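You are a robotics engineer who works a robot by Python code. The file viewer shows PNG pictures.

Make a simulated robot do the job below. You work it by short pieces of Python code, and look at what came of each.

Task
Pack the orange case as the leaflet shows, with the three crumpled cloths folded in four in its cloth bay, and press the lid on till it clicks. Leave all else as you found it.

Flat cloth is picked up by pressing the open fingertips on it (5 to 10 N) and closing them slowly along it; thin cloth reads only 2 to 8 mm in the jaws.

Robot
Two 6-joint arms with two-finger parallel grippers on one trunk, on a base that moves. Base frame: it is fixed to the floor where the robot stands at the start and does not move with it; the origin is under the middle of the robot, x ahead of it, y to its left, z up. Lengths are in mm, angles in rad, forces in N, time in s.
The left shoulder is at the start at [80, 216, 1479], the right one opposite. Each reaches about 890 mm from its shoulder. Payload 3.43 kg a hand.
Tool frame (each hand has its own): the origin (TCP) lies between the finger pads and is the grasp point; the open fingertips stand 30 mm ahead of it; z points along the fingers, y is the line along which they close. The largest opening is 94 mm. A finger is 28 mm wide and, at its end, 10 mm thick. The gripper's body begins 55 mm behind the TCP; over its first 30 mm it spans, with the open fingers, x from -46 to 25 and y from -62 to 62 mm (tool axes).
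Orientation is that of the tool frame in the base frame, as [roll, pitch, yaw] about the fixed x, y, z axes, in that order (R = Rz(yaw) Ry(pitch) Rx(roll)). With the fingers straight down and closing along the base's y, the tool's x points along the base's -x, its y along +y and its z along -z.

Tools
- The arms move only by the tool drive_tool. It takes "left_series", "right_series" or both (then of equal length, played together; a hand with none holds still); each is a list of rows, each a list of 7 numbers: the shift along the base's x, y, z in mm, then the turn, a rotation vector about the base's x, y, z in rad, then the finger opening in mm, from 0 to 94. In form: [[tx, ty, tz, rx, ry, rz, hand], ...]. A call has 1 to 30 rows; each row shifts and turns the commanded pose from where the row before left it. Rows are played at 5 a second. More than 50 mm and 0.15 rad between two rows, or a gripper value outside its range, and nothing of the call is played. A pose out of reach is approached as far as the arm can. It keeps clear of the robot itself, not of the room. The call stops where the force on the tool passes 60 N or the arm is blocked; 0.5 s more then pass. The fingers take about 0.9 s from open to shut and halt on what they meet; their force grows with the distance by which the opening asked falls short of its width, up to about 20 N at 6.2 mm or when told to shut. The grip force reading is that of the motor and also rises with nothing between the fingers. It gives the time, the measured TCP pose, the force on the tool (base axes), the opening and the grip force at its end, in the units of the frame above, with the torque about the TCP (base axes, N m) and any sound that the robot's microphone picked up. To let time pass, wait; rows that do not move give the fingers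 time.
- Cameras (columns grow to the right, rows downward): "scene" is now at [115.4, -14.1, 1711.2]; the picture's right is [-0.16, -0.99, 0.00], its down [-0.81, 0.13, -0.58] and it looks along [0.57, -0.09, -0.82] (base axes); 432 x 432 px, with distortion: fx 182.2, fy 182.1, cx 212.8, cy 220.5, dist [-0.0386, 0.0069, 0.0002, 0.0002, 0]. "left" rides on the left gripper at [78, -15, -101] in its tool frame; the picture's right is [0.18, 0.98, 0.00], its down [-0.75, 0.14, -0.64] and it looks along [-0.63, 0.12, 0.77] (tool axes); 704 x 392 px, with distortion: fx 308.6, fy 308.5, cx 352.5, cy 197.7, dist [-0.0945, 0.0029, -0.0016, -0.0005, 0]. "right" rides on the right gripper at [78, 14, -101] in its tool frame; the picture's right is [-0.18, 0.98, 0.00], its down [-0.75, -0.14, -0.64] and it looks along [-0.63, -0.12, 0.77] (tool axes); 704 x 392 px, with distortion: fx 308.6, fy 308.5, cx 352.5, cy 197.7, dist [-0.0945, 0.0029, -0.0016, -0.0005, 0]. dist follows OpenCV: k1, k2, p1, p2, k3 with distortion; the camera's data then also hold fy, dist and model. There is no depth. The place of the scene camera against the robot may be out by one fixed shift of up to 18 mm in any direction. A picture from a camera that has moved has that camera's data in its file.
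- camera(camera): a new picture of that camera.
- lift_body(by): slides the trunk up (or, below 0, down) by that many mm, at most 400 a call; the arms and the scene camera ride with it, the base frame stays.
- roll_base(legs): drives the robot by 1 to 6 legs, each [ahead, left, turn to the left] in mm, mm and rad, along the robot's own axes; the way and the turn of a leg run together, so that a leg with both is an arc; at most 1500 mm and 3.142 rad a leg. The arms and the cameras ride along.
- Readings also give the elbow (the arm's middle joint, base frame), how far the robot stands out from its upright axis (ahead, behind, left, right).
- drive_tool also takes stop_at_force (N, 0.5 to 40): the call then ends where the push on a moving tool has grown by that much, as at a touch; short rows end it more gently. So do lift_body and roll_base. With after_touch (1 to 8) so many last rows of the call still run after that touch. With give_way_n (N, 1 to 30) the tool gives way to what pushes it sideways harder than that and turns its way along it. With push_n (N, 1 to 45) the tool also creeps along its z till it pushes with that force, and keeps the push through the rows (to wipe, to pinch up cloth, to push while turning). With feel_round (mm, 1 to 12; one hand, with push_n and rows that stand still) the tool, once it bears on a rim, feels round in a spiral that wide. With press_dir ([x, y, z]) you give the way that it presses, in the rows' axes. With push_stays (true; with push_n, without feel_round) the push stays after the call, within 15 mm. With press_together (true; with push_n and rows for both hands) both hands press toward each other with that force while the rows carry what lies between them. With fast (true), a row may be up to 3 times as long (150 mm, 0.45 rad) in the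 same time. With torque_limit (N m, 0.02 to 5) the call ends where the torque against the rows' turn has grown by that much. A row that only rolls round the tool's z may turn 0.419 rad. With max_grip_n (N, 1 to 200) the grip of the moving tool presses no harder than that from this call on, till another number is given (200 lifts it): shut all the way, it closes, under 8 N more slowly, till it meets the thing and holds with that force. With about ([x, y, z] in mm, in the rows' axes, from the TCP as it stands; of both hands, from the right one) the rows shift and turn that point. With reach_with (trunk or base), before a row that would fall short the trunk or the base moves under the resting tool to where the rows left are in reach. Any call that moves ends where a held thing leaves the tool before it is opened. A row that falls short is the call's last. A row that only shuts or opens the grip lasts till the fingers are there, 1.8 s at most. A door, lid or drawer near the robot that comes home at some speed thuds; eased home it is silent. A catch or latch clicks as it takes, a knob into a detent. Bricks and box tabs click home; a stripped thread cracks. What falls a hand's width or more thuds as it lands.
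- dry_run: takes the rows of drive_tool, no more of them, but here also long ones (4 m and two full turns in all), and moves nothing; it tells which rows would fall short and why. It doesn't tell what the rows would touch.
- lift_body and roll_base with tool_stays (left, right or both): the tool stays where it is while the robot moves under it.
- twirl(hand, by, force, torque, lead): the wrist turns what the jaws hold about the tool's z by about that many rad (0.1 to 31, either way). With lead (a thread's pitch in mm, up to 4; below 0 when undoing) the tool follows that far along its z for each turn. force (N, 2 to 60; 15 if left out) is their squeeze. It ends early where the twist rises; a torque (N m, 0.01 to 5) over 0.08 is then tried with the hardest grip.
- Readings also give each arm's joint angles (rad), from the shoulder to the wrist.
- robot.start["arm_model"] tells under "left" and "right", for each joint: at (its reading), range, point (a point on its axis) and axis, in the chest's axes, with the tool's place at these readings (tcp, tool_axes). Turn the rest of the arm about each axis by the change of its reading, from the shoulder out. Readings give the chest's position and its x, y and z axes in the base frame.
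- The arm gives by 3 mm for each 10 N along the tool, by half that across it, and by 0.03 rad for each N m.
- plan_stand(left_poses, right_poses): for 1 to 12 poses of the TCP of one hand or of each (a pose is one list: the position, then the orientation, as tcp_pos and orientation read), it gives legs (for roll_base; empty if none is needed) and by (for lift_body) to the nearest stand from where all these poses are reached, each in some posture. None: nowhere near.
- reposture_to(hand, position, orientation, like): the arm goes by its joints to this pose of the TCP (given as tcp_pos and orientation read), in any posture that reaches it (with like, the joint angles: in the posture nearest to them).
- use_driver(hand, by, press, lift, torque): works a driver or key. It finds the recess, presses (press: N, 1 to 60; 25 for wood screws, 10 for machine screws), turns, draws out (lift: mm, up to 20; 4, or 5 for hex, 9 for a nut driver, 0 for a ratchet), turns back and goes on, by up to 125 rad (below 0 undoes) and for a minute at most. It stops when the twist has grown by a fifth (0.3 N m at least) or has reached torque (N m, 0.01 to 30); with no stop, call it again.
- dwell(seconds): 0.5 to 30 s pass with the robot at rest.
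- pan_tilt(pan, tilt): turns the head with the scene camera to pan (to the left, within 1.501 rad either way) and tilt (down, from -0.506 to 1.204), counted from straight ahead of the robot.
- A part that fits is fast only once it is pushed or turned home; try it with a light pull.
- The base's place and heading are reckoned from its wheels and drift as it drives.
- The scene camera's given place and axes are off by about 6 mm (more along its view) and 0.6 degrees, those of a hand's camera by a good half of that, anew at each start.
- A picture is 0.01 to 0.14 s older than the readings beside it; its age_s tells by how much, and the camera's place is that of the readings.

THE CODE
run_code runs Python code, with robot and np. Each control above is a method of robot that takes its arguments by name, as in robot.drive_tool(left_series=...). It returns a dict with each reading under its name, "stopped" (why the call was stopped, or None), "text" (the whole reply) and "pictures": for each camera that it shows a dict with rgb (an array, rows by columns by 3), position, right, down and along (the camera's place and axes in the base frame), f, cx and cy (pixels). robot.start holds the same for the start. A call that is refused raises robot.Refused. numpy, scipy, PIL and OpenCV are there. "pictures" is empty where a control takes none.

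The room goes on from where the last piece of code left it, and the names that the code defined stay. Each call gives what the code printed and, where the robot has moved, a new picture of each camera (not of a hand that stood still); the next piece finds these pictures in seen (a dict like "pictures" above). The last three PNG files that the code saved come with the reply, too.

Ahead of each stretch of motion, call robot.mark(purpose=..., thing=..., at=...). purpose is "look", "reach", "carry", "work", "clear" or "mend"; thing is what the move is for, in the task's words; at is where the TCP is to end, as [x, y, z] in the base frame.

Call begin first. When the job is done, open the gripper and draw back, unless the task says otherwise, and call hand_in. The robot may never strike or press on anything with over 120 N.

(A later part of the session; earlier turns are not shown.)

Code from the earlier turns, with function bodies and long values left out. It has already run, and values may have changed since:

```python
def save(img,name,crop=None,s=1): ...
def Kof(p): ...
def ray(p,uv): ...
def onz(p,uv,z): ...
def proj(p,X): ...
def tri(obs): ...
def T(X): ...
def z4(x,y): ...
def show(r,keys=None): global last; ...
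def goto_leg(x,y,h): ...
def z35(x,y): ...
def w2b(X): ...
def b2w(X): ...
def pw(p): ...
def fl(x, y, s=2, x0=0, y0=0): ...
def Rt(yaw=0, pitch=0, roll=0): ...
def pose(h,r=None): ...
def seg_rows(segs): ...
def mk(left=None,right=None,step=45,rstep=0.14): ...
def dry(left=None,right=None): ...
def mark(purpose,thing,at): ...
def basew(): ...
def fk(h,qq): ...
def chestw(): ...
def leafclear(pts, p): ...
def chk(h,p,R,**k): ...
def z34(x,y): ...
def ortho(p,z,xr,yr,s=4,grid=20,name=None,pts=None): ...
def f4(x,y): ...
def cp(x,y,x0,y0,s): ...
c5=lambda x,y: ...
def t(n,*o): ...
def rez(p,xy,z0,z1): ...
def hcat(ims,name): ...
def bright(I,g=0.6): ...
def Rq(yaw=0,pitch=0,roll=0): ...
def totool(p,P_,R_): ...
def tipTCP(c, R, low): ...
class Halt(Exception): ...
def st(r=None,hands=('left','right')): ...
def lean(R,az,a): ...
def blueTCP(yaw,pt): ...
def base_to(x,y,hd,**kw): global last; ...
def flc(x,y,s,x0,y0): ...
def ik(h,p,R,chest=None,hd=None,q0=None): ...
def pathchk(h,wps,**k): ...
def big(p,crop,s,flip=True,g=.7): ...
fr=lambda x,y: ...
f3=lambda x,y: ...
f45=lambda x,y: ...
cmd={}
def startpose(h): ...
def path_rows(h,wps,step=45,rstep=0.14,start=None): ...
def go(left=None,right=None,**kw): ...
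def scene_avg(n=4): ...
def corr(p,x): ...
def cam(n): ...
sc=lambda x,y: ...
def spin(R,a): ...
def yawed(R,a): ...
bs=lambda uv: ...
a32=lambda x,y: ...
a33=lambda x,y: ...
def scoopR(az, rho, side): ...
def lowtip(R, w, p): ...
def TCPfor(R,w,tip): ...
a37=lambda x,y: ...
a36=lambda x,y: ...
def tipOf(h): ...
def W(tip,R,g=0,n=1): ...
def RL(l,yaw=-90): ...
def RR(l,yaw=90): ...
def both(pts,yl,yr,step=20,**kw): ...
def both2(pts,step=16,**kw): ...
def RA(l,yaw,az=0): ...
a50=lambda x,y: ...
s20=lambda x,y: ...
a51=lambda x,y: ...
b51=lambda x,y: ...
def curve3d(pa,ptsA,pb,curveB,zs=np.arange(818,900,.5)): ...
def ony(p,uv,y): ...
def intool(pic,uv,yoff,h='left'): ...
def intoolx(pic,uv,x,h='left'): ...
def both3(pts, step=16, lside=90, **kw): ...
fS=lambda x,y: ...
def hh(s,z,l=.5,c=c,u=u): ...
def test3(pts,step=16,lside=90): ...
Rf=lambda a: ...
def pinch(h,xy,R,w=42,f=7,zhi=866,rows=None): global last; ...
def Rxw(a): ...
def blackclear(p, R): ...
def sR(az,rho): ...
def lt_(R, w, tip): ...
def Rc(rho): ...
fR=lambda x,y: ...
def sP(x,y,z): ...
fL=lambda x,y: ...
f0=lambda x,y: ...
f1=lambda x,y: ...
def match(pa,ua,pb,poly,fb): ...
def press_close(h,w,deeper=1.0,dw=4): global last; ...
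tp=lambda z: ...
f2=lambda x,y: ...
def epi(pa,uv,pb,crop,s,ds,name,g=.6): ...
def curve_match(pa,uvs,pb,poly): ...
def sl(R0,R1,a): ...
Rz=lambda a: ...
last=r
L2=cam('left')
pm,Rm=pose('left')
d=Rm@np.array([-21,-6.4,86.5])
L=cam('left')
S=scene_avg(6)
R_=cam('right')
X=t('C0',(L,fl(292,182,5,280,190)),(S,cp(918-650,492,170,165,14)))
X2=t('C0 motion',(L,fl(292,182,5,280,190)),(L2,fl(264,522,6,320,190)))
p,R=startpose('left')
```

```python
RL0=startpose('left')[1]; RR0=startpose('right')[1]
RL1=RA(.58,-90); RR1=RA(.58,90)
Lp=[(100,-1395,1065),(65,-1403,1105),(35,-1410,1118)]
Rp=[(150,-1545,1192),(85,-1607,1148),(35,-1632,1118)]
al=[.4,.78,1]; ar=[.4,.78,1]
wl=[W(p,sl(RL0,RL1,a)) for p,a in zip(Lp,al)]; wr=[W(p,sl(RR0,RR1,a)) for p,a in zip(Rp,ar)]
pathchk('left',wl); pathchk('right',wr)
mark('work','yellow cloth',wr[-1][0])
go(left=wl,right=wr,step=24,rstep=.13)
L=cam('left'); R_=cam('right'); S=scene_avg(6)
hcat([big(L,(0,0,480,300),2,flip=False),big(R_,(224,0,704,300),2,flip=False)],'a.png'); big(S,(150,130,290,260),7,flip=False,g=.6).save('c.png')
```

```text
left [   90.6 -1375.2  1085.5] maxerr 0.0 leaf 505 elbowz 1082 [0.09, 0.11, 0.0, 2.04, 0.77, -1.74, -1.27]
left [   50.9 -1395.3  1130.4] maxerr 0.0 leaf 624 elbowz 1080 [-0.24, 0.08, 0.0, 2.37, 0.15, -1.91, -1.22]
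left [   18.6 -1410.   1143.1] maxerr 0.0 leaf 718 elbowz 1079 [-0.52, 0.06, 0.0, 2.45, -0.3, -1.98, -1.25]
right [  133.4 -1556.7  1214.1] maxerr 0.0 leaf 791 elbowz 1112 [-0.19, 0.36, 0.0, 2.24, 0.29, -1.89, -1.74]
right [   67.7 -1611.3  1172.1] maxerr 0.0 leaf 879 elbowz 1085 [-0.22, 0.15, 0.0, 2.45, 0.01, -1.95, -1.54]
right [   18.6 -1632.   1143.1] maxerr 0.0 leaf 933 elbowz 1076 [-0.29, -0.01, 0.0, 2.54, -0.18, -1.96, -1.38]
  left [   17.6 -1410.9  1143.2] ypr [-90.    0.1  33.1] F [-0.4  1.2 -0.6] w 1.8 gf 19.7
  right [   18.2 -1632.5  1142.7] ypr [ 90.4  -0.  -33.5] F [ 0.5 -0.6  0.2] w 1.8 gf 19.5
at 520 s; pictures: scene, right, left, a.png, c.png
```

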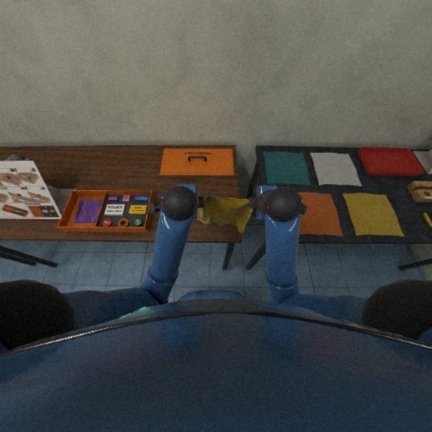

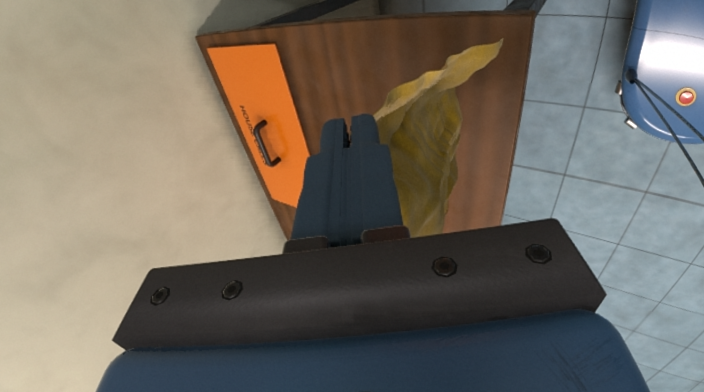

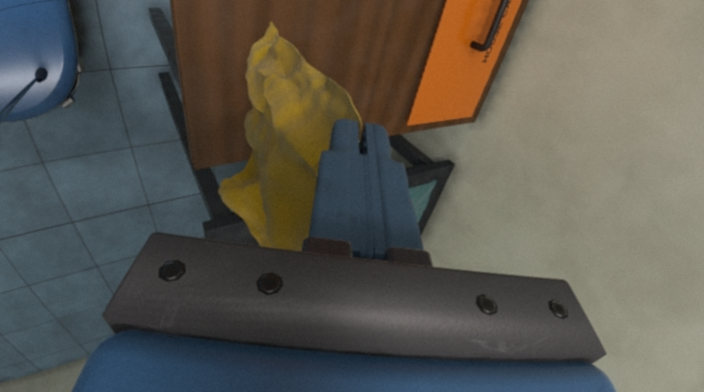

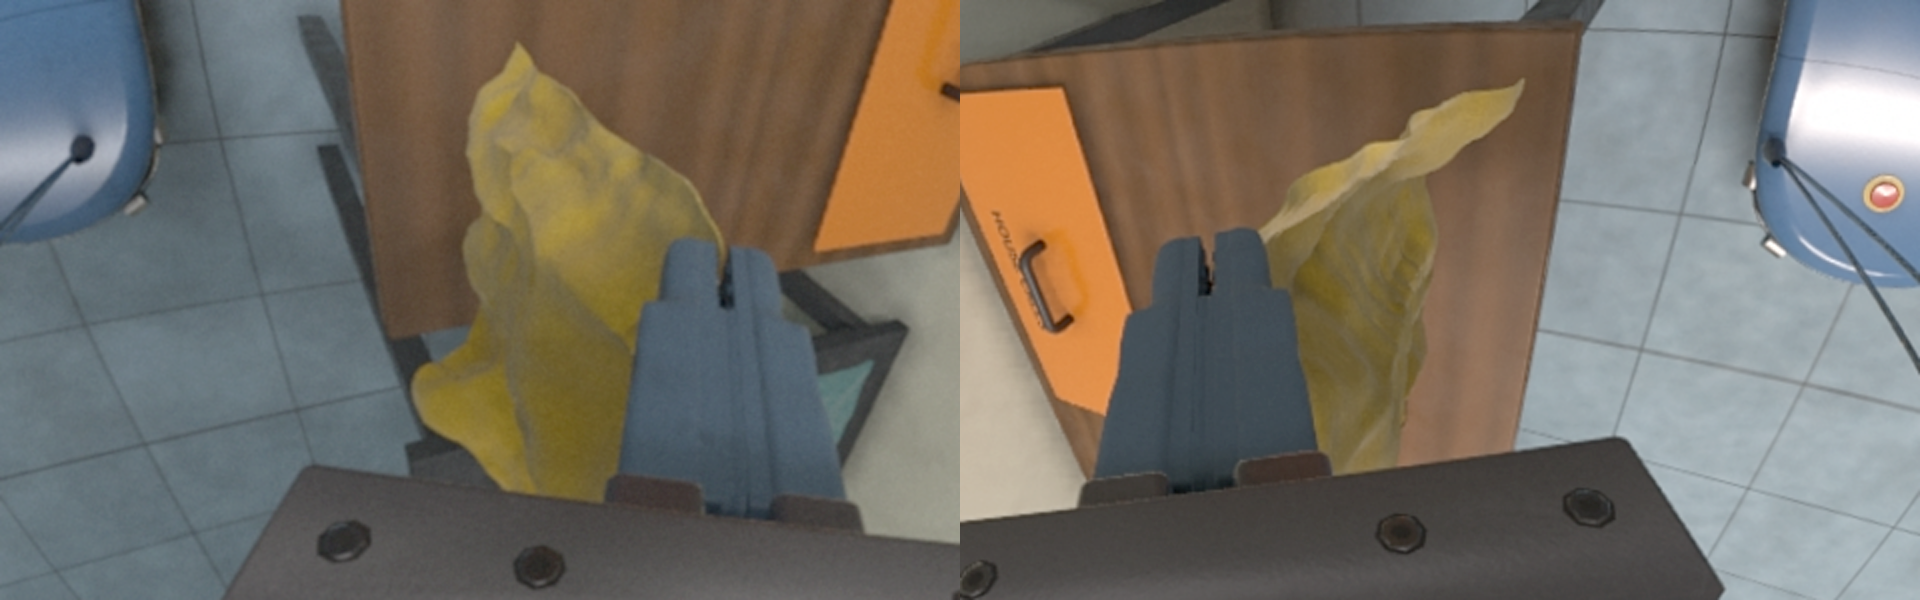

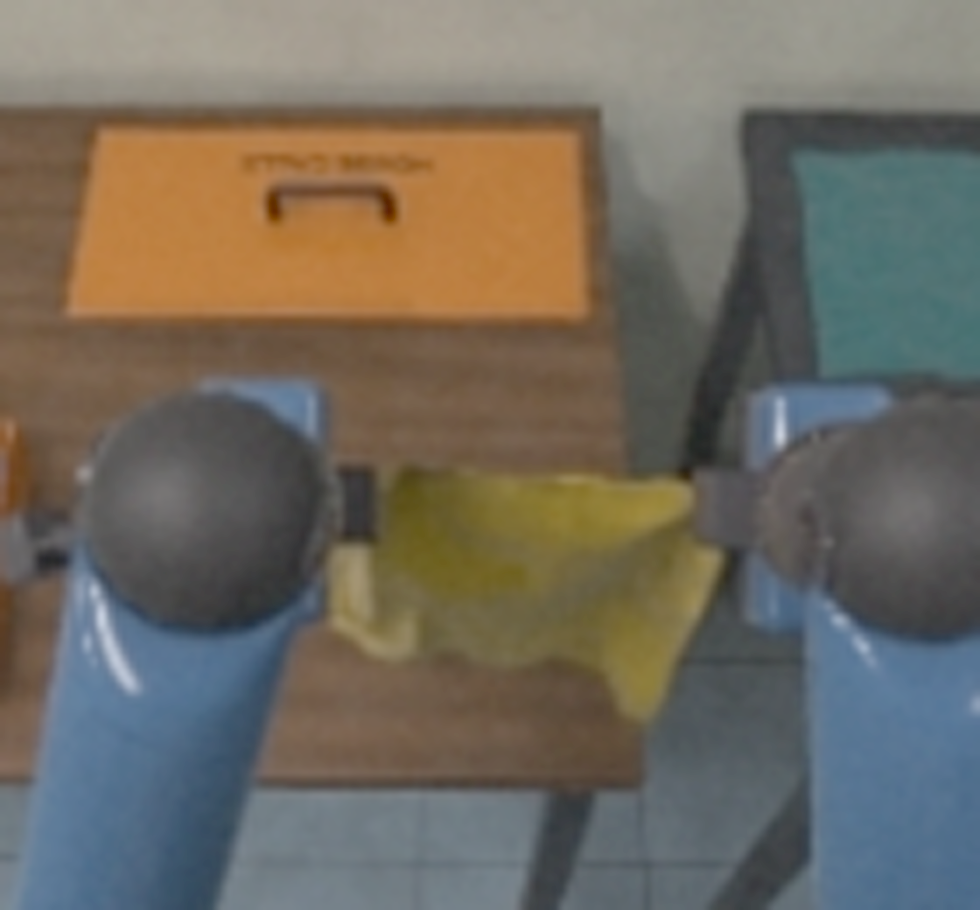

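```python
t('BR',(R_,(504.7,39.7)),(S,cp(640,722,150,130,7)))
t('BR2',(R_,(504.7,39.7)),(L,(207,190)))
t('BL',(L,(259,21)),(S,cp(333,615,150,130,7)))
t('BL',(L,(259,21)),(S,cp(333,560,150,130,7)))
print(onz(R_,(224+(1581-960)/2,33/2),820.5),onz(L,(194.5,169),824), tipOf('left'),tipOf('right'))
```

```text
BR [   20.5 -1612.4   861.1] [1.7 1.7]
BR2 [    9.3 -1617.7   877.2] [6.6 6.6]
BL [   69.8 -1404.9   907.9] [7.3 7.3]
BL [   61.2 -1401.4   969. ] [22.6 22.6]
[   -2.4 -1627.4   820.5] [   -2.3 -1617.5   824. ] [   34.  -1410.9  1118.1] [   34.7 -1632.3  1117.7]
at 520 s; pictures: none, as the robot has not moved
```

```python
yl,yr=-1406,-1637
pts=[(22,0,yl,yr,1098,.56,0),(30,0,yl,yr,1078,.54,0),(58,0,yl,yr,1060,.52,0),(102,0,yl,yr,1030,.5,0),(157,0,yl,yr,983,.47,0),(207,0,yl,yr,930,.45,0)]
test3(pts,lside=-90)
mark('work','yellow cloth',[195,yr,957])
both3(pts,lside=-90,step=15)
L=cam('left'); R_=cam('right'); S=scene_avg(6)
hcat([big(L,(0,0,480,300),2,flip=False),big(R_,(224,0,704,300),2,flip=False)],'a.png'); big(S,(150,130,290,260),7,flip=False,g=.6).save('c.png')
```

```text
12 every row is in reach
  left [  193.5 -1405.2   957.4] ypr [-90.2  -0.2  25.9] F [1.1 0.5 0. ] w 1.8 gf 20.5
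  right [  193.6 -1637.    958. ] ypr [ 89.6   0.2 -25.8] F [-1.9 -0.1  0.3] w 1.8 gf 20.2
at 525 s; pictures: scene, right, left, a.png, c.png
```

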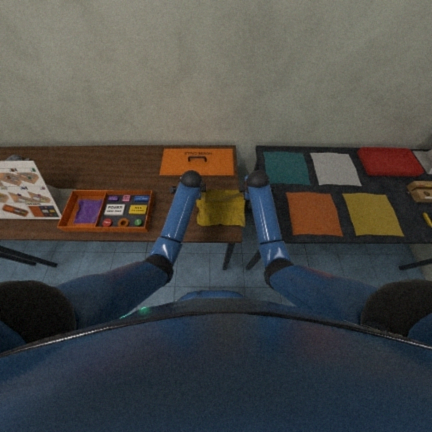

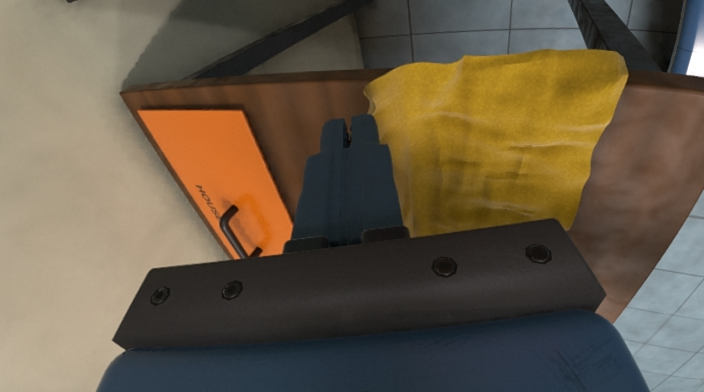

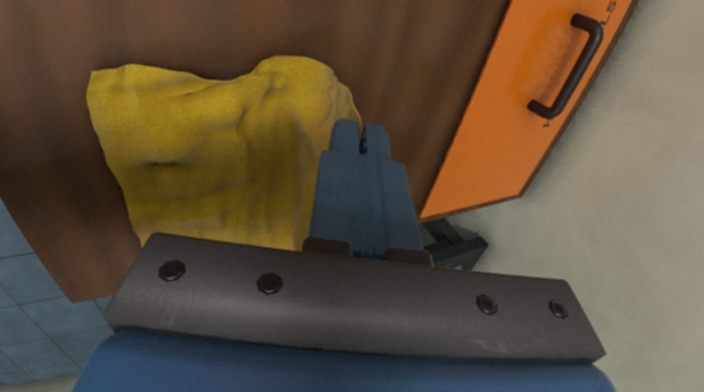

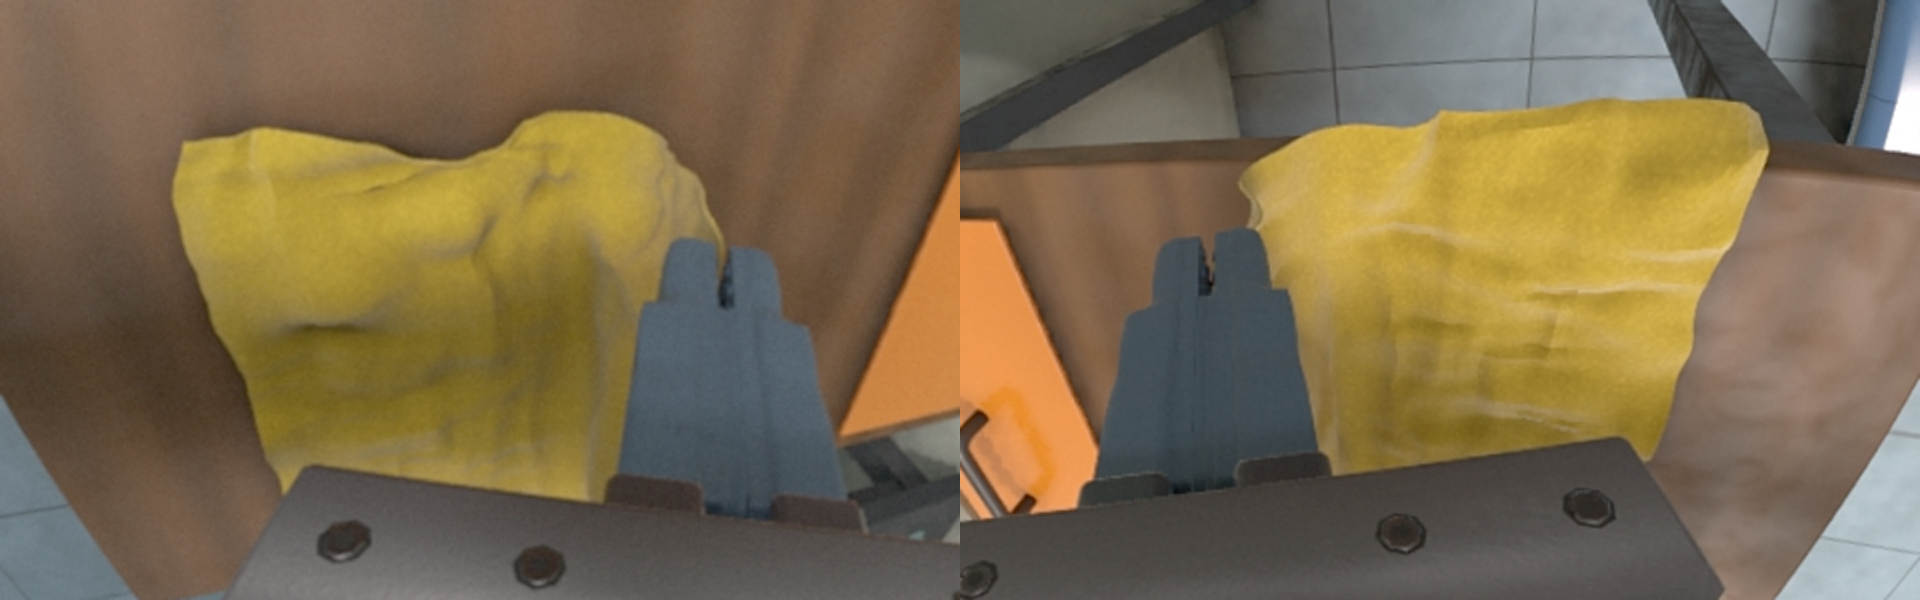

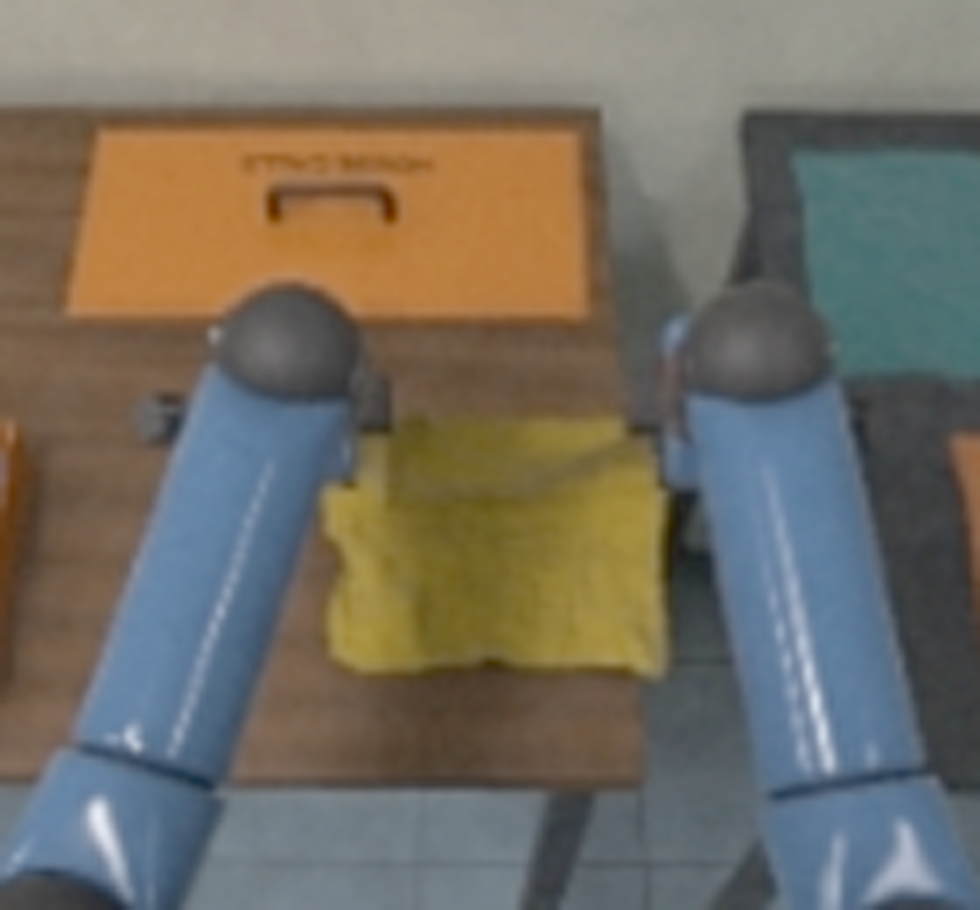

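```python
ortho(L,826,(30,260),(-1680,-1360),s=3,grid=20,name='a.png')
ortho(R_,822.5,(30,260),(-1680,-1360),s=3,grid=20,name='b.png')
S=scene_avg(12); ortho(S,823.5,(30,260),(-1680,-1360),s=3,grid=20,name='c.png')
```

```text
at 525 s; pictures: a.png, b.png, c.png
```

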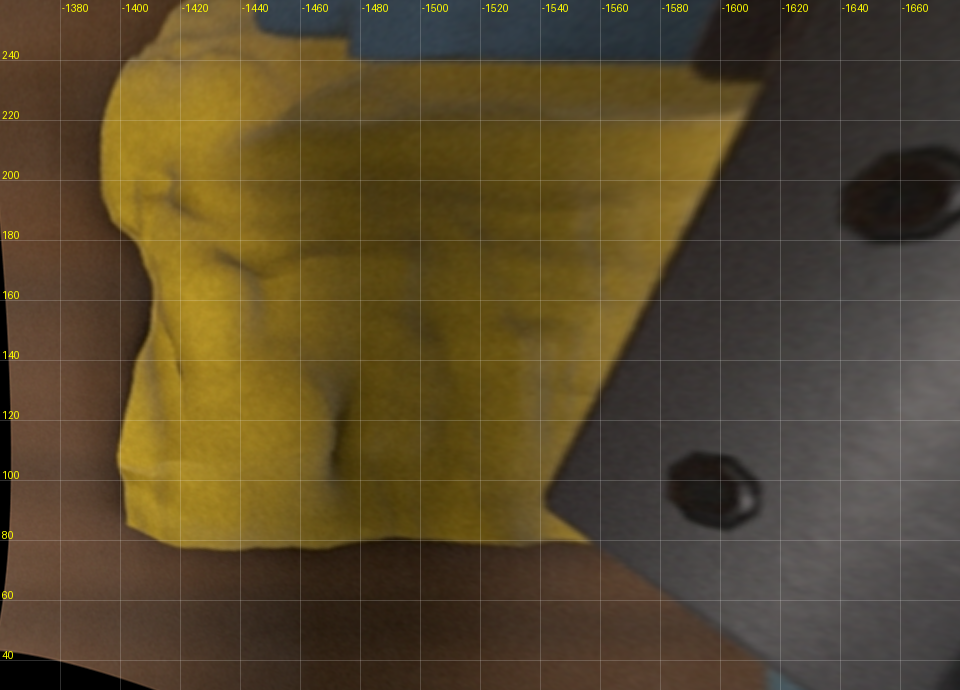

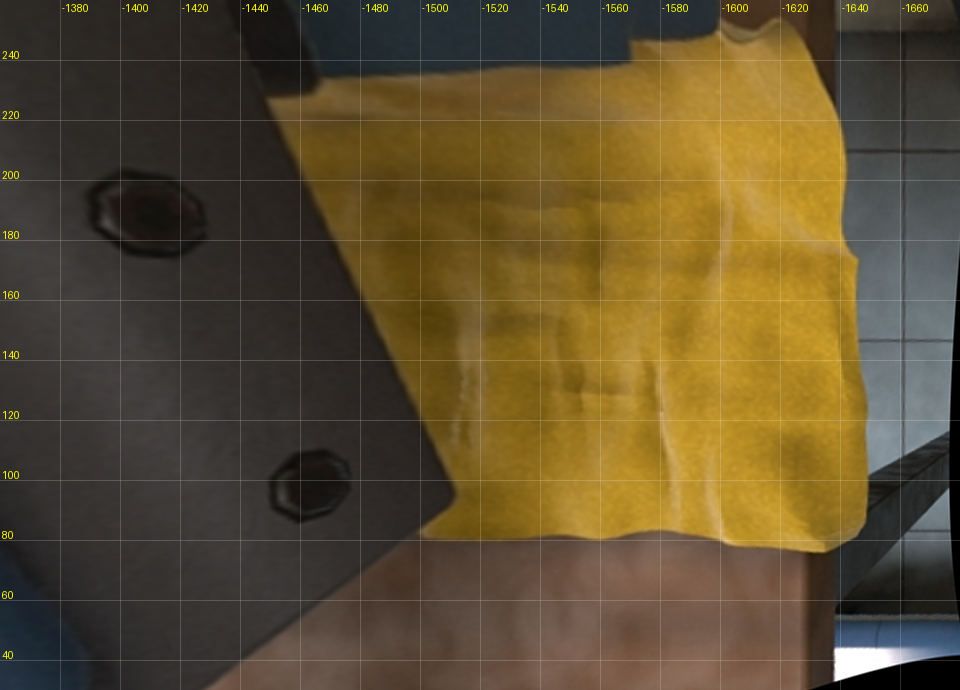

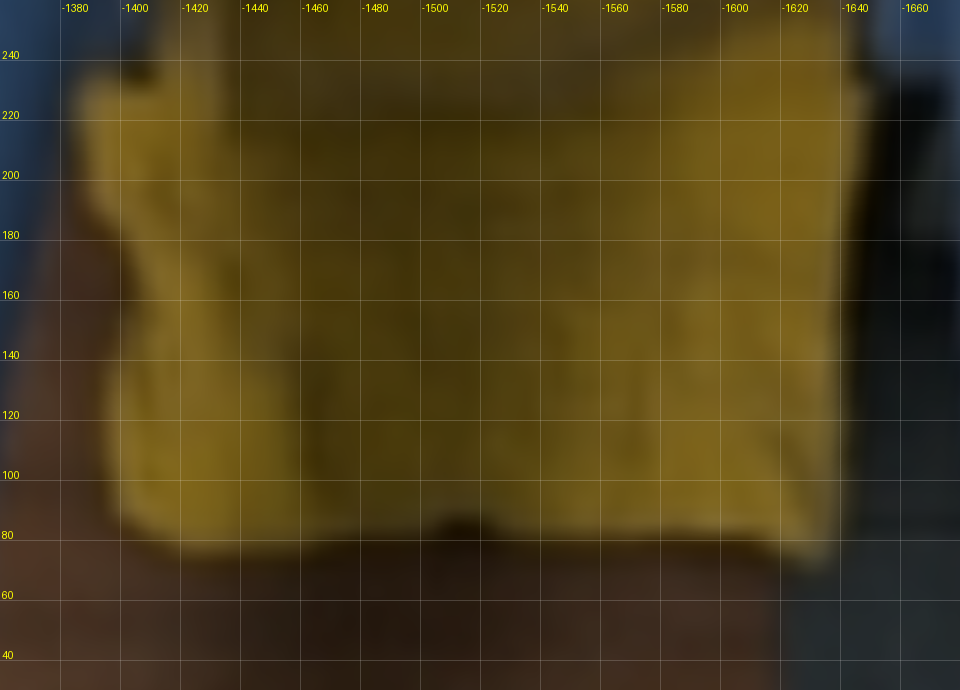

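```python
def avg(n,k=6):
    ps=[cam(n) for _ in range(k)]; q=dict(ps[0]); 
    A=np.array([p['rgb'].astype(float) for p in ps]); q['rgb']=np.clip(A.mean(0),0,255).astype(np.uint8); return q
L=avg('left'); R_=avg('right')
hcat([big(L,(70,40,220,250),4,flip=False,g=.9),big(R_,(500,30,650,240),4,flip=False,g=.9)],'a.png')
# side-hem lengths in stereo with the scene camera are coarse; use the table plane
for uv in [(91,70),(87,95),(128,64),(220,80),(275,56)]: print(onz(L,uv,826))
```

```text
[   85.  -1401.8   826. ]
[   79.  -1416.9   826. ]
[  105.8 -1399.2   826. ]
[  158.7 -1410.8   826. ]
[  195.7 -1394.2   826. ]
at 525 s; pictures: a.png
```

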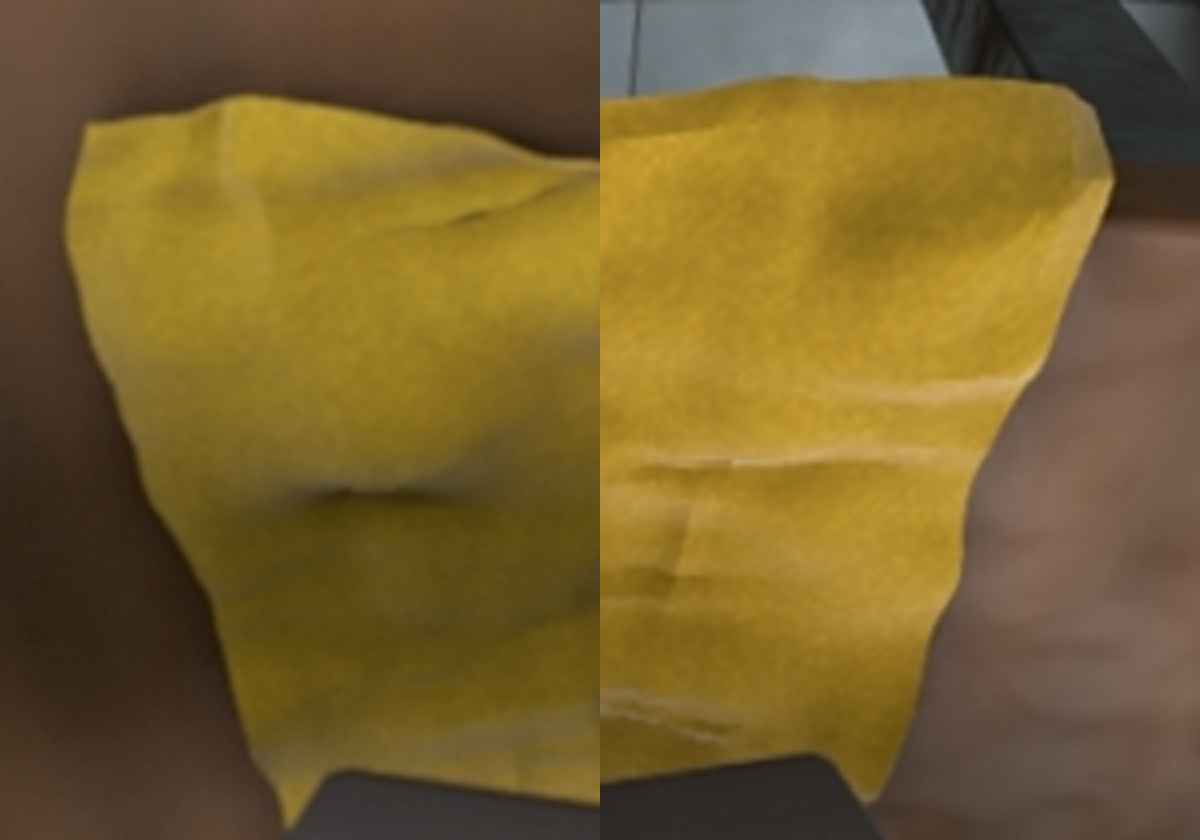

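```python
h=80; yl,yr=-1406,-1637
pts=[(h+112,0,yl,yr,920,.53,0),(h+85,0,yl,yr,908,.62,0),(h+48,0,yl,yr,882,.72,0),(h+22,0,yl,yr,854,.78,0),(h+13,0,yl,yr,840,.78,0)]
test3(pts,lside=-90)
mark('work','yellow cloth',[h-8,yr,861])
both3(pts,lside=-90,step=13)
L=avg('left',3); R_=avg('right',3); S=scene_avg(6)
hcat([big(L,(150,0,630,300),2,flip=False),big(R_,(74,0,554,300),2,flip=False)],'a.png'); ortho(S,828,(30,260),(-1680,-1360),s=3,grid=20,name='c.png')
```

```text
8 every row is in reach
  left [   72.2 -1406.4   860.6] ypr [-89.9   0.2  44.7] F [-1.1  0.9  2.5] w 1.8 gf 20.2
  right [   72.  -1636.4   860.9] ypr [ 90.3  -0.3 -44.4] F [-0.6  0.5  1.4] w 1.8 gf 20.1
at 528 s; pictures: scene, right, left, a.png, c.png
```

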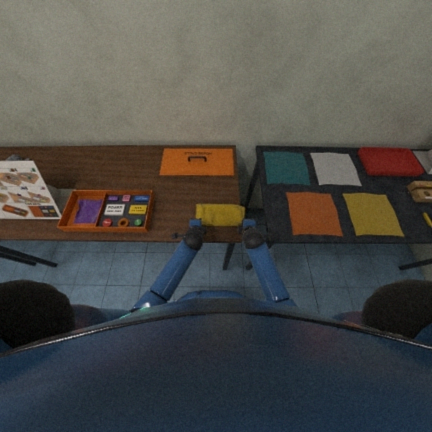

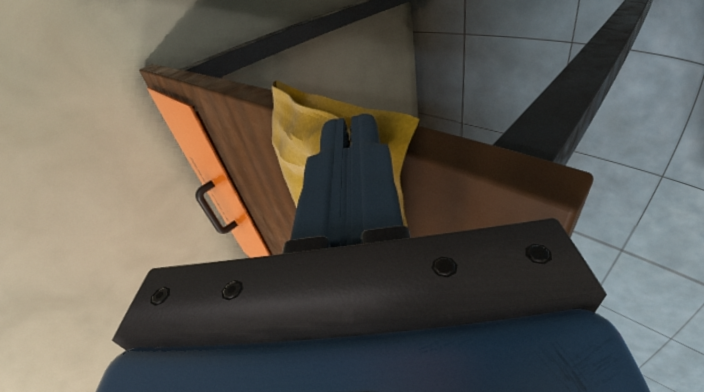

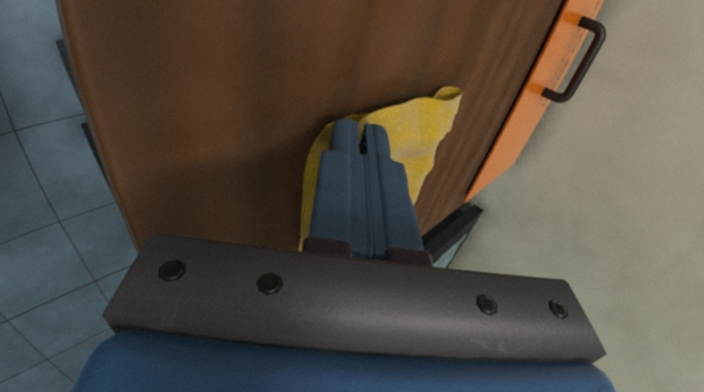

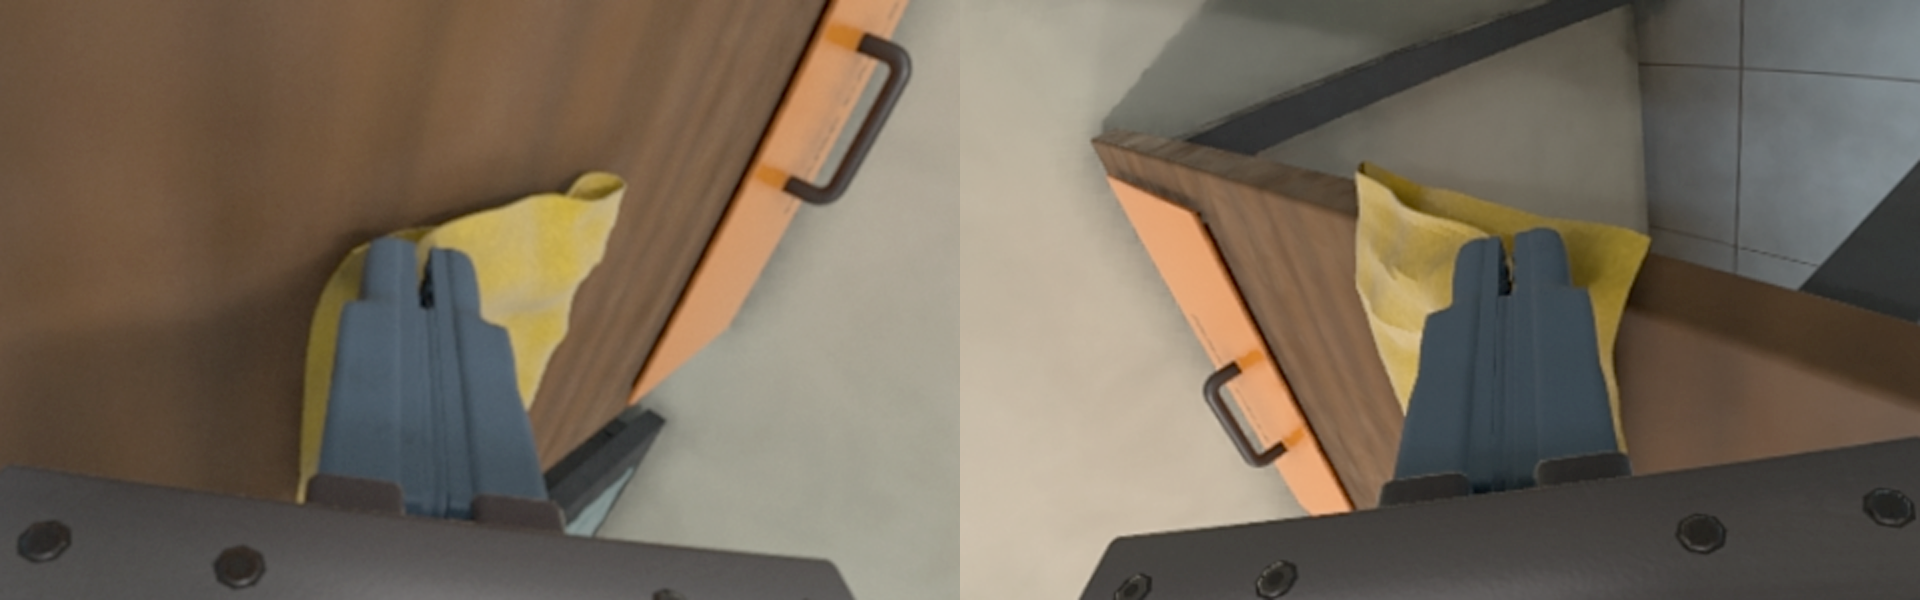

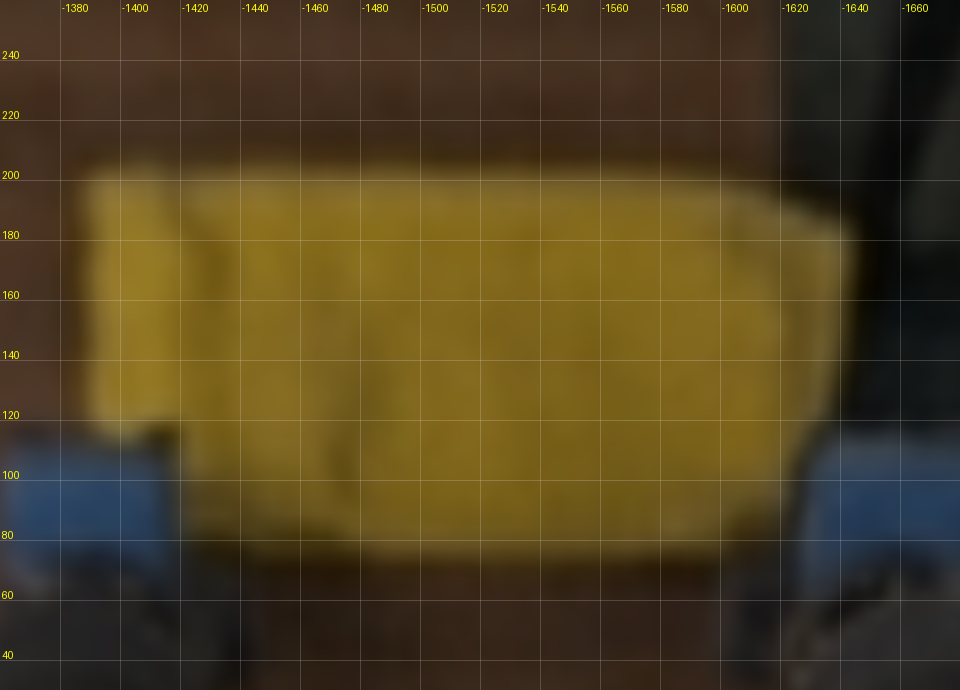

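```python
mark('clear','yellow cloth',[40,-1690,930])
x0=h+13
wl=[W([x0,yl,840],RA(.72,-90),12,1),W([x0-1,yl,842],RA(.55,-90),14),W([x0-9,yl+4,862],RA(.45,-90),16),W([x0-30,yl+40,915],RA(.45,-90),20)]
wr=[W([x0,yr,840],RA(.72,90),12,1),W([x0-1,yr,842],RA(.55,90),14),W([x0-9,yr-4,862],RA(.45,90),16),W([x0-30,yr-30,915],RA(.45,90),20)]
go(left=wl,right=wr,step=16)
L=avg('left',3); R_=avg('right',3); S=scene_avg(8)
ortho(L,829,(30,260),(-1680,-1360),s=3,grid=20,name='a.png')
ortho(R_,825.5,(30,260),(-1680,-1360),s=3,grid=20,name='b.png')
ortho(S,827,(30,260),(-1680,-1360),s=3,grid=20,name='c.png')
```

```text
left [   49.6 -1366.    942.6] ypr [-90.    0.1  25.8] F [-0.2  0.7 -0.4] w 19.8 gf 0.0
  right [   50.1 -1667.4   941.9] ypr [ 89.9  -0.  -26.1] F [-1.3  0.8  0.1] w 20.2 gf 0.1
at 531 s; pictures: scene, right, left, a.png, b.png, c.png
```

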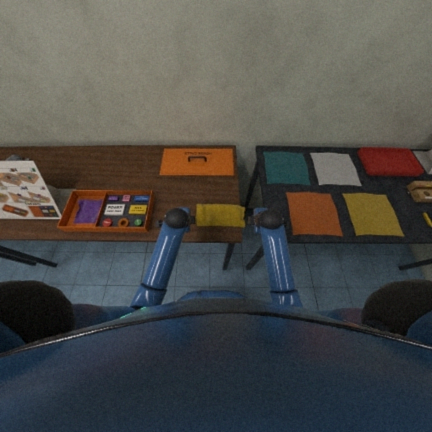

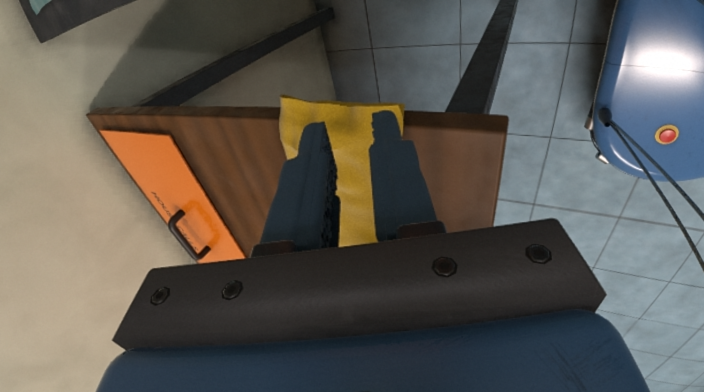

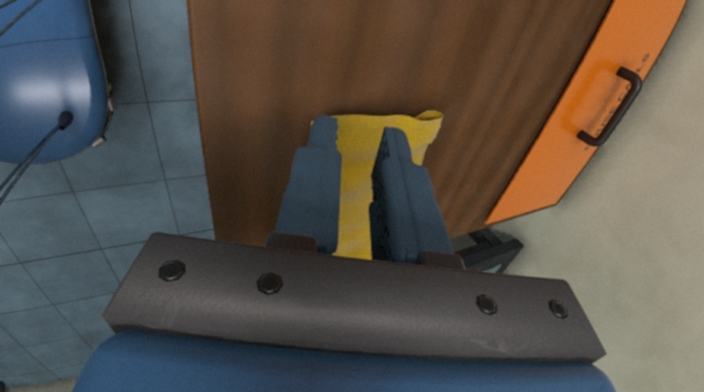

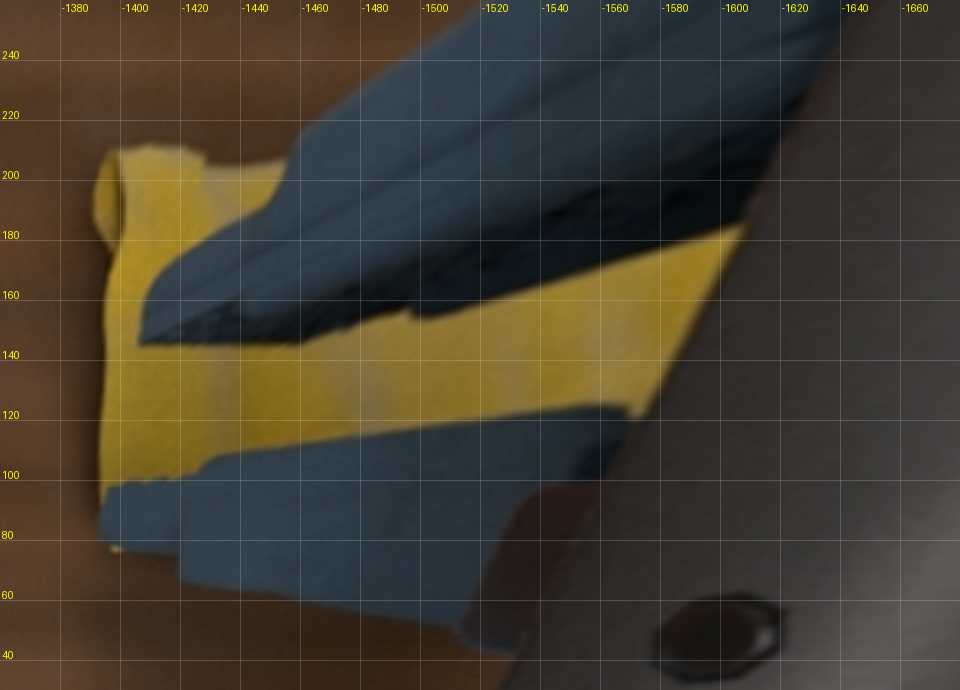

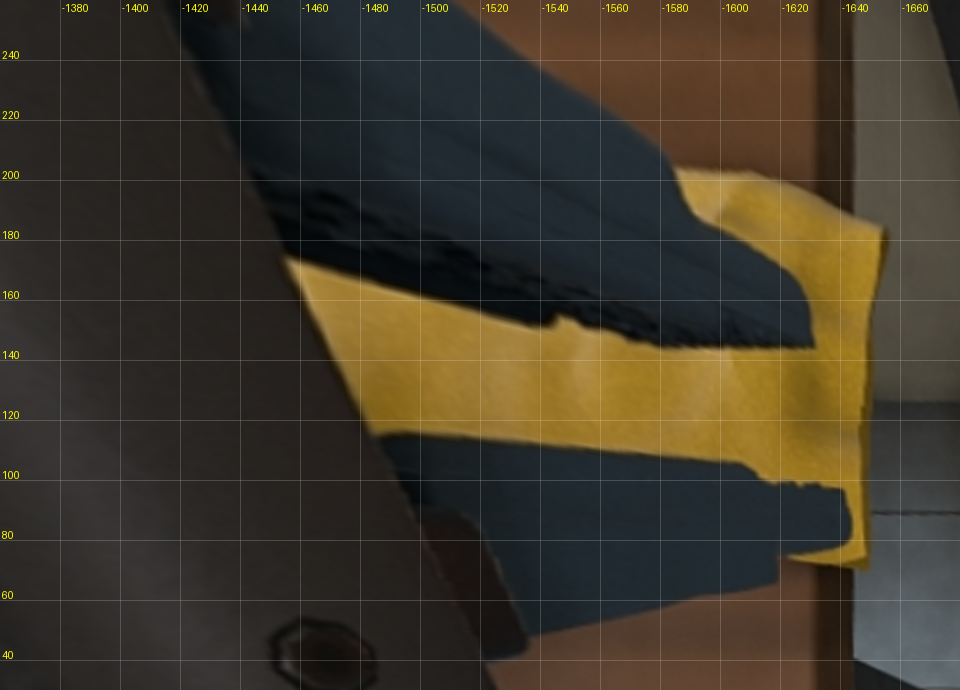

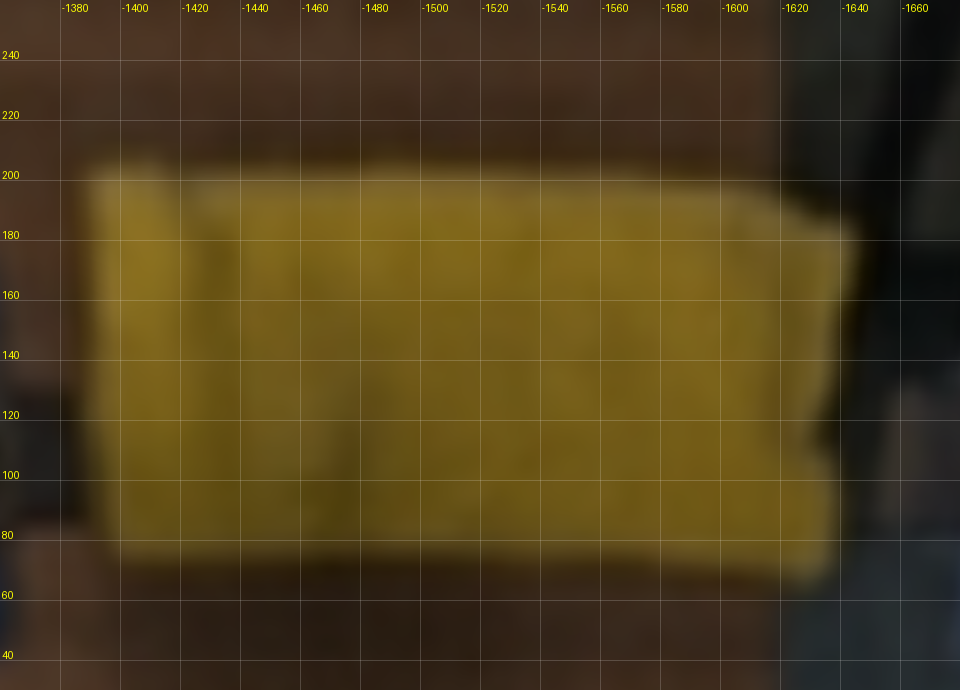

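```python
for az in (90,80,72):
  for rho in (57,48):
    R=sR(az,rho); p=TCPfor(R,46,[135,-1632,806]); print(az,rho,blackclear(p+np.array([0,-6,0]),R),end=' '); chk('right',p,R)
for az in (90,80,72):
  for a in (-25,-48):
    R=Rxw(a-55)@sR(az,55); print(az,a,R[:,2],end=' '); chk('right',W([135,-1560,843],R)[0],R)
```

```text
90 57 (5, None) right [  135.  -1644.6   841.6] err 0.0 [0.24, 0.59, 0.0, 0.39, 0.97, -1.43, -0.61] elbow [ -102.8 -1760.1  1159.3] leaf 930
90 48 (26, None) right [  135.  -1638.9   843.2] err 0.0 [0.19, 0.44, 0.0, 0.76, 0.83, -1.46, -0.39] elbow [ -144.3 -1740.2  1127.3] leaf 924
80 57 (0, None) right [  132.8 -1644.4   841.6] err 0.0 [0.25, 0.39, 0.0, 0.76, 1.01, -1.4, -0.4] elbow [ -163.2 -1747.7  1117.7] leaf 929
80 48 (22, None) right [  133.8 -1638.8   843.2] err 0.0 [0.2, 0.33, 0.0, 0.95, 0.86, -1.38, -0.23] elbow [ -180.8 -1734.4  1107.7] leaf 924
72 57 (0, None) right [  131.1 -1644.    841.6] err 0.0 [0.25, 0.28, 0.0, 0.92, 1.04, -1.32, -0.28] elbow [ -197.1 -1739.2  1101.3] leaf 929
72 48 (19, None) right [  132.9 -1638.6   843.2] err 0.0 [0.19, 0.25, 0.0, 1.06, 0.87, -1.3, -0.11] elbow [ -207.  -1729.1  1096.7] leaf 924
90 -25 [ 0.  -0.4 -0.9] right [  135.  -1547.3   870.2] err 0.0 [-0.48, 0.55, 0.0, 0.85, -0.38, -1.61, 0.51] elbow [ -135.7 -1603.5  1148.3] leaf 751
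90 -48 [ 0.  -0.7 -0.7] right [  135.  -1537.7   863.1] err 21.9 [-0.59, 0.81, 0.0, 0.22, -0.65, -1.51, 0.79] elbow [  -93.4 -1543.5  1214.8] leaf 692
80 -25 [ 0.1 -0.4 -0.9] right [  130.7 -1547.3   869.8] err 0.0 [-0.51, 0.43, 0.0, 1.03, -0.45, -1.56, 0.62] elbow [ -169.1 -1614.4  1125.2] leaf 755
80 -48 [ 0.1 -0.7 -0.7] right [  130.7 -1537.8   862.7] err 8.1 [-0.63, 0.78, 0.0, 0.22, -0.75, -1.46, 0.93] elbow [ -104.1 -1539.   1207.3] leaf 685
72 -25 [ 0.3 -0.4 -0.9] right [  127.4 -1547.1   869. ] err 0.0 [-0.54, 0.36, 0.0, 1.12, -0.52, -1.5, 0.71] elbow [ -191.7 -1621.8  1112.5] leaf 757
72 -48 [ 0.3 -0.7 -0.6] right [  127.4 -1538.    861.9] err 0.0 [-0.66, 0.71, 0.0, 0.32, -0.83, -1.46, 1.02] elbow [ -123.2 -1543.5  1187.1] leaf 682
at 531 s; pictures: none, as the robot has not moved
```

```python
E=-1626; xs=134
Rg=sR(76,48)
Rr=lambda a: Rxw(a-48)@Rg
pre=[(TCPfor(Rr(44),40,[xs-20,E-42,850]),Rr(44),40),(TCPfor(Rg,46,[xs,E-30,808]),Rg,46),(TCPfor(Rg,46,[xs,E-7,804]),Rg,46)]
for w in pre: print(blackclear(w[0]+np.array([0,-6,0]),w[1]))
fold=[W([xs,E-20,850],Rr(46)),W([xs,E-81,892],Rr(40)),W([xs,E-61,910],Rr(22)),W([xs,E-21,915],Rr(-3)),W([xs,E+19,897],Rr(-25)),W([xs,E+55,862],Rr(-42)),W([xs,E+75,843],Rr(-46))]
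for w in fold: print(blackclear(w[0]+np.array([0,-6,0]),w[1]))
pathchk('right',pre+fold)
print(Rg)
# finger corner points near the table edge
for sx in (-14,14): print(TCPfor(Rg,46,[xs,E-7,804])+Rg@np.array([sx,-np.sign(Rg[2,1])*23,30]))
```

```text
(56, None)
(11, None)
(17, None)
(39, None)
(91, None)
(137, None)
(None, 169)
(None, 119)
(None, 55)
(None, 29)
right [  111.8 -1674.2   885.5] maxerr 0.0 leaf 959 elbowz 1074 [0.27, 0.19, 0.0, 1.32, 0.77, -1.52, -0.06]
right [  132.3 -1662.7   845.2] maxerr 0.0 leaf 948 elbowz 1095 [0.25, 0.3, 0.0, 1.0, 0.86, -1.39, -0.2]
right [  132.3 -1639.7   841.2] maxerr 0.0 leaf 925 elbowz 1102 [0.2, 0.29, 0.0, 1.0, 0.87, -1.34, -0.18]
right [  128.6 -1666.9   870.8] maxerr 0.0 leaf 952 elbowz 1097 [0.25, 0.25, 0.0, 1.17, 0.81, -1.46, -0.11]
right [  128.6 -1725.6   914.9] maxerr 0.0 leaf 981 elbowz 1097 [0.34, 0.26, 0.0, 1.35, 0.7, -1.63, -0.07]
right [  128.6 -1697.6   937.5] maxerr 0.0 leaf 984 elbowz 1091 [0.16, 0.2, 0.0, 1.59, 0.39, -1.65, 0.11]
right [  128.6 -1645.    944.4] maxerr 0.0 leaf 930 elbowz 1090 [-0.17, 0.21, 0.0, 1.64, -0.1, -1.69, 0.32]
right [  128.6 -1594.1   923.6] maxerr 0.0 leaf 806 elbowz 1095 [-0.43, 0.31, 0.0, 1.37, -0.49, -1.69, 0.51]
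right [  128.6 -1550.9   883.6] maxerr 0.0 leaf 709 elbowz 1113 [-0.6, 0.53, 0.0, 0.8, -0.71, -1.62, 0.77]
right [  128.6 -1529.5   863.2] maxerr 3.4 leaf 679 elbowz 1207 [-0.64, 0.78, 0.0, 0.22, -0.75, -1.44, 1.01]
[[-1.   0.2  0.2]
 [ 0.2  0.6  0.7]
 [-0.   0.7 -0.7]]
[  147.6 -1636.4   804. ]
[  120.4 -1629.6   804. ]
at 531 s; pictures: none, as the robot has not moved
```

```python
mark('reach','yellow cloth',pre[-1][0])
r=robot.roll_base(legs=[[55,0,0]]); last=r; cmd.clear(); print(basew(),r['stopped'])
wl=[W([110,-1330,950],RA(.45,-90),20),W([100,-1270,985],RA(.45,-90),20),W([100,-1250,990],RA(.45,-90),20)]
wr=[(TCPfor(sl(RA(.45,90),Rg,.6),36,[xs-8,E-46,885]),sl(RA(.45,90),Rg,.6),36),(TCPfor(Rg,46,[xs,E-38,835]),Rg,46),(TCPfor(Rg,46,[xs,E-32,810]),Rg,46)]
pathchk('right',wr+pre[2:]+fold); pathchk('left',wl)
for w in wr: print(blackclear(w[0]+np.array([0,-6,0]),w[1]))
```

```text
[ -359.4 -1492.4     0. ] None
right [  113.7 -1670.6   917.7] maxerr 0.0 leaf 954 elbowz 1074 [0.15, 0.04, 0.0, 1.72, 0.46, -1.7, -0.59]
right [  132.3 -1670.7   872.2] maxerr 0.0 leaf 956 elbowz 1079 [0.31, 0.1, 0.0, 1.36, 0.84, -1.53, -0.12]
right [  132.3 -1664.7   847.2] maxerr 0.0 leaf 950 elbowz 1083 [0.29, 0.12, 0.0, 1.26, 0.84, -1.47, -0.17]
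right [  132.3 -1639.7   841.2] maxerr 0.0 leaf 925 elbowz 1082 [0.23, 0.1, 0.0, 1.25, 0.85, -1.41, -0.14]
right [  128.6 -1666.9   870.8] maxerr 0.0 leaf 952 elbowz 1080 [0.29, 0.08, 0.0, 1.39, 0.8, -1.52, -0.1]
right [  128.6 -1725.6   914.9] maxerr 0.0 leaf 981 elbowz 1081 [0.39, 0.1, 0.0, 1.55, 0.71, -1.7, -0.08]
right [  128.6 -1697.6   937.5] maxerr 0.0 leaf 984 elbowz 1078 [0.19, 0.05, 0.0, 1.79, 0.39, -1.7, 0.1]
right [  128.6 -1645.    944.4] maxerr 0.0 leaf 930 elbowz 1078 [-0.19, 0.06, 0.0, 1.84, -0.1, -1.73, 0.34]
right [  128.6 -1594.1   923.6] maxerr 0.0 leaf 806 elbowz 1081 [-0.49, 0.17, 0.0, 1.58, -0.49, -1.77, 0.53]
right [  128.6 -1550.9   883.6] maxerr 0.0 leaf 709 elbowz 1092 [-0.67, 0.34, 0.0, 1.1, -0.7, -1.75, 0.75]
right [  128.6 -1529.5   863.2] maxerr 0.0 leaf 675 elbowz 1131 [-0.72, 0.46, 0.0, 0.81, -0.72, -1.7, 0.88]
left [   97. -1330.   977.] maxerr 0.0 leaf 621 elbowz 1075 [-0.2, -0.15, 0.0, 2.11, -0.08, -1.52, -1.39]
left [   87. -1270.  1012.] maxerr 0.0 leaf 567 elbowz 1075 [0.01, -0.16, 0.0, 2.24, 0.01, -1.63, -1.59]
left [   87. -1250.  1017.] maxerr 0.0 leaf 548 elbowz 1075 [0.08, -0.15, 0.0, 2.25, 0.04, -1.65, -1.65]
(114, 179)
(38, None)
(13, None)
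at 532 s; pictures: scene, right, left
```

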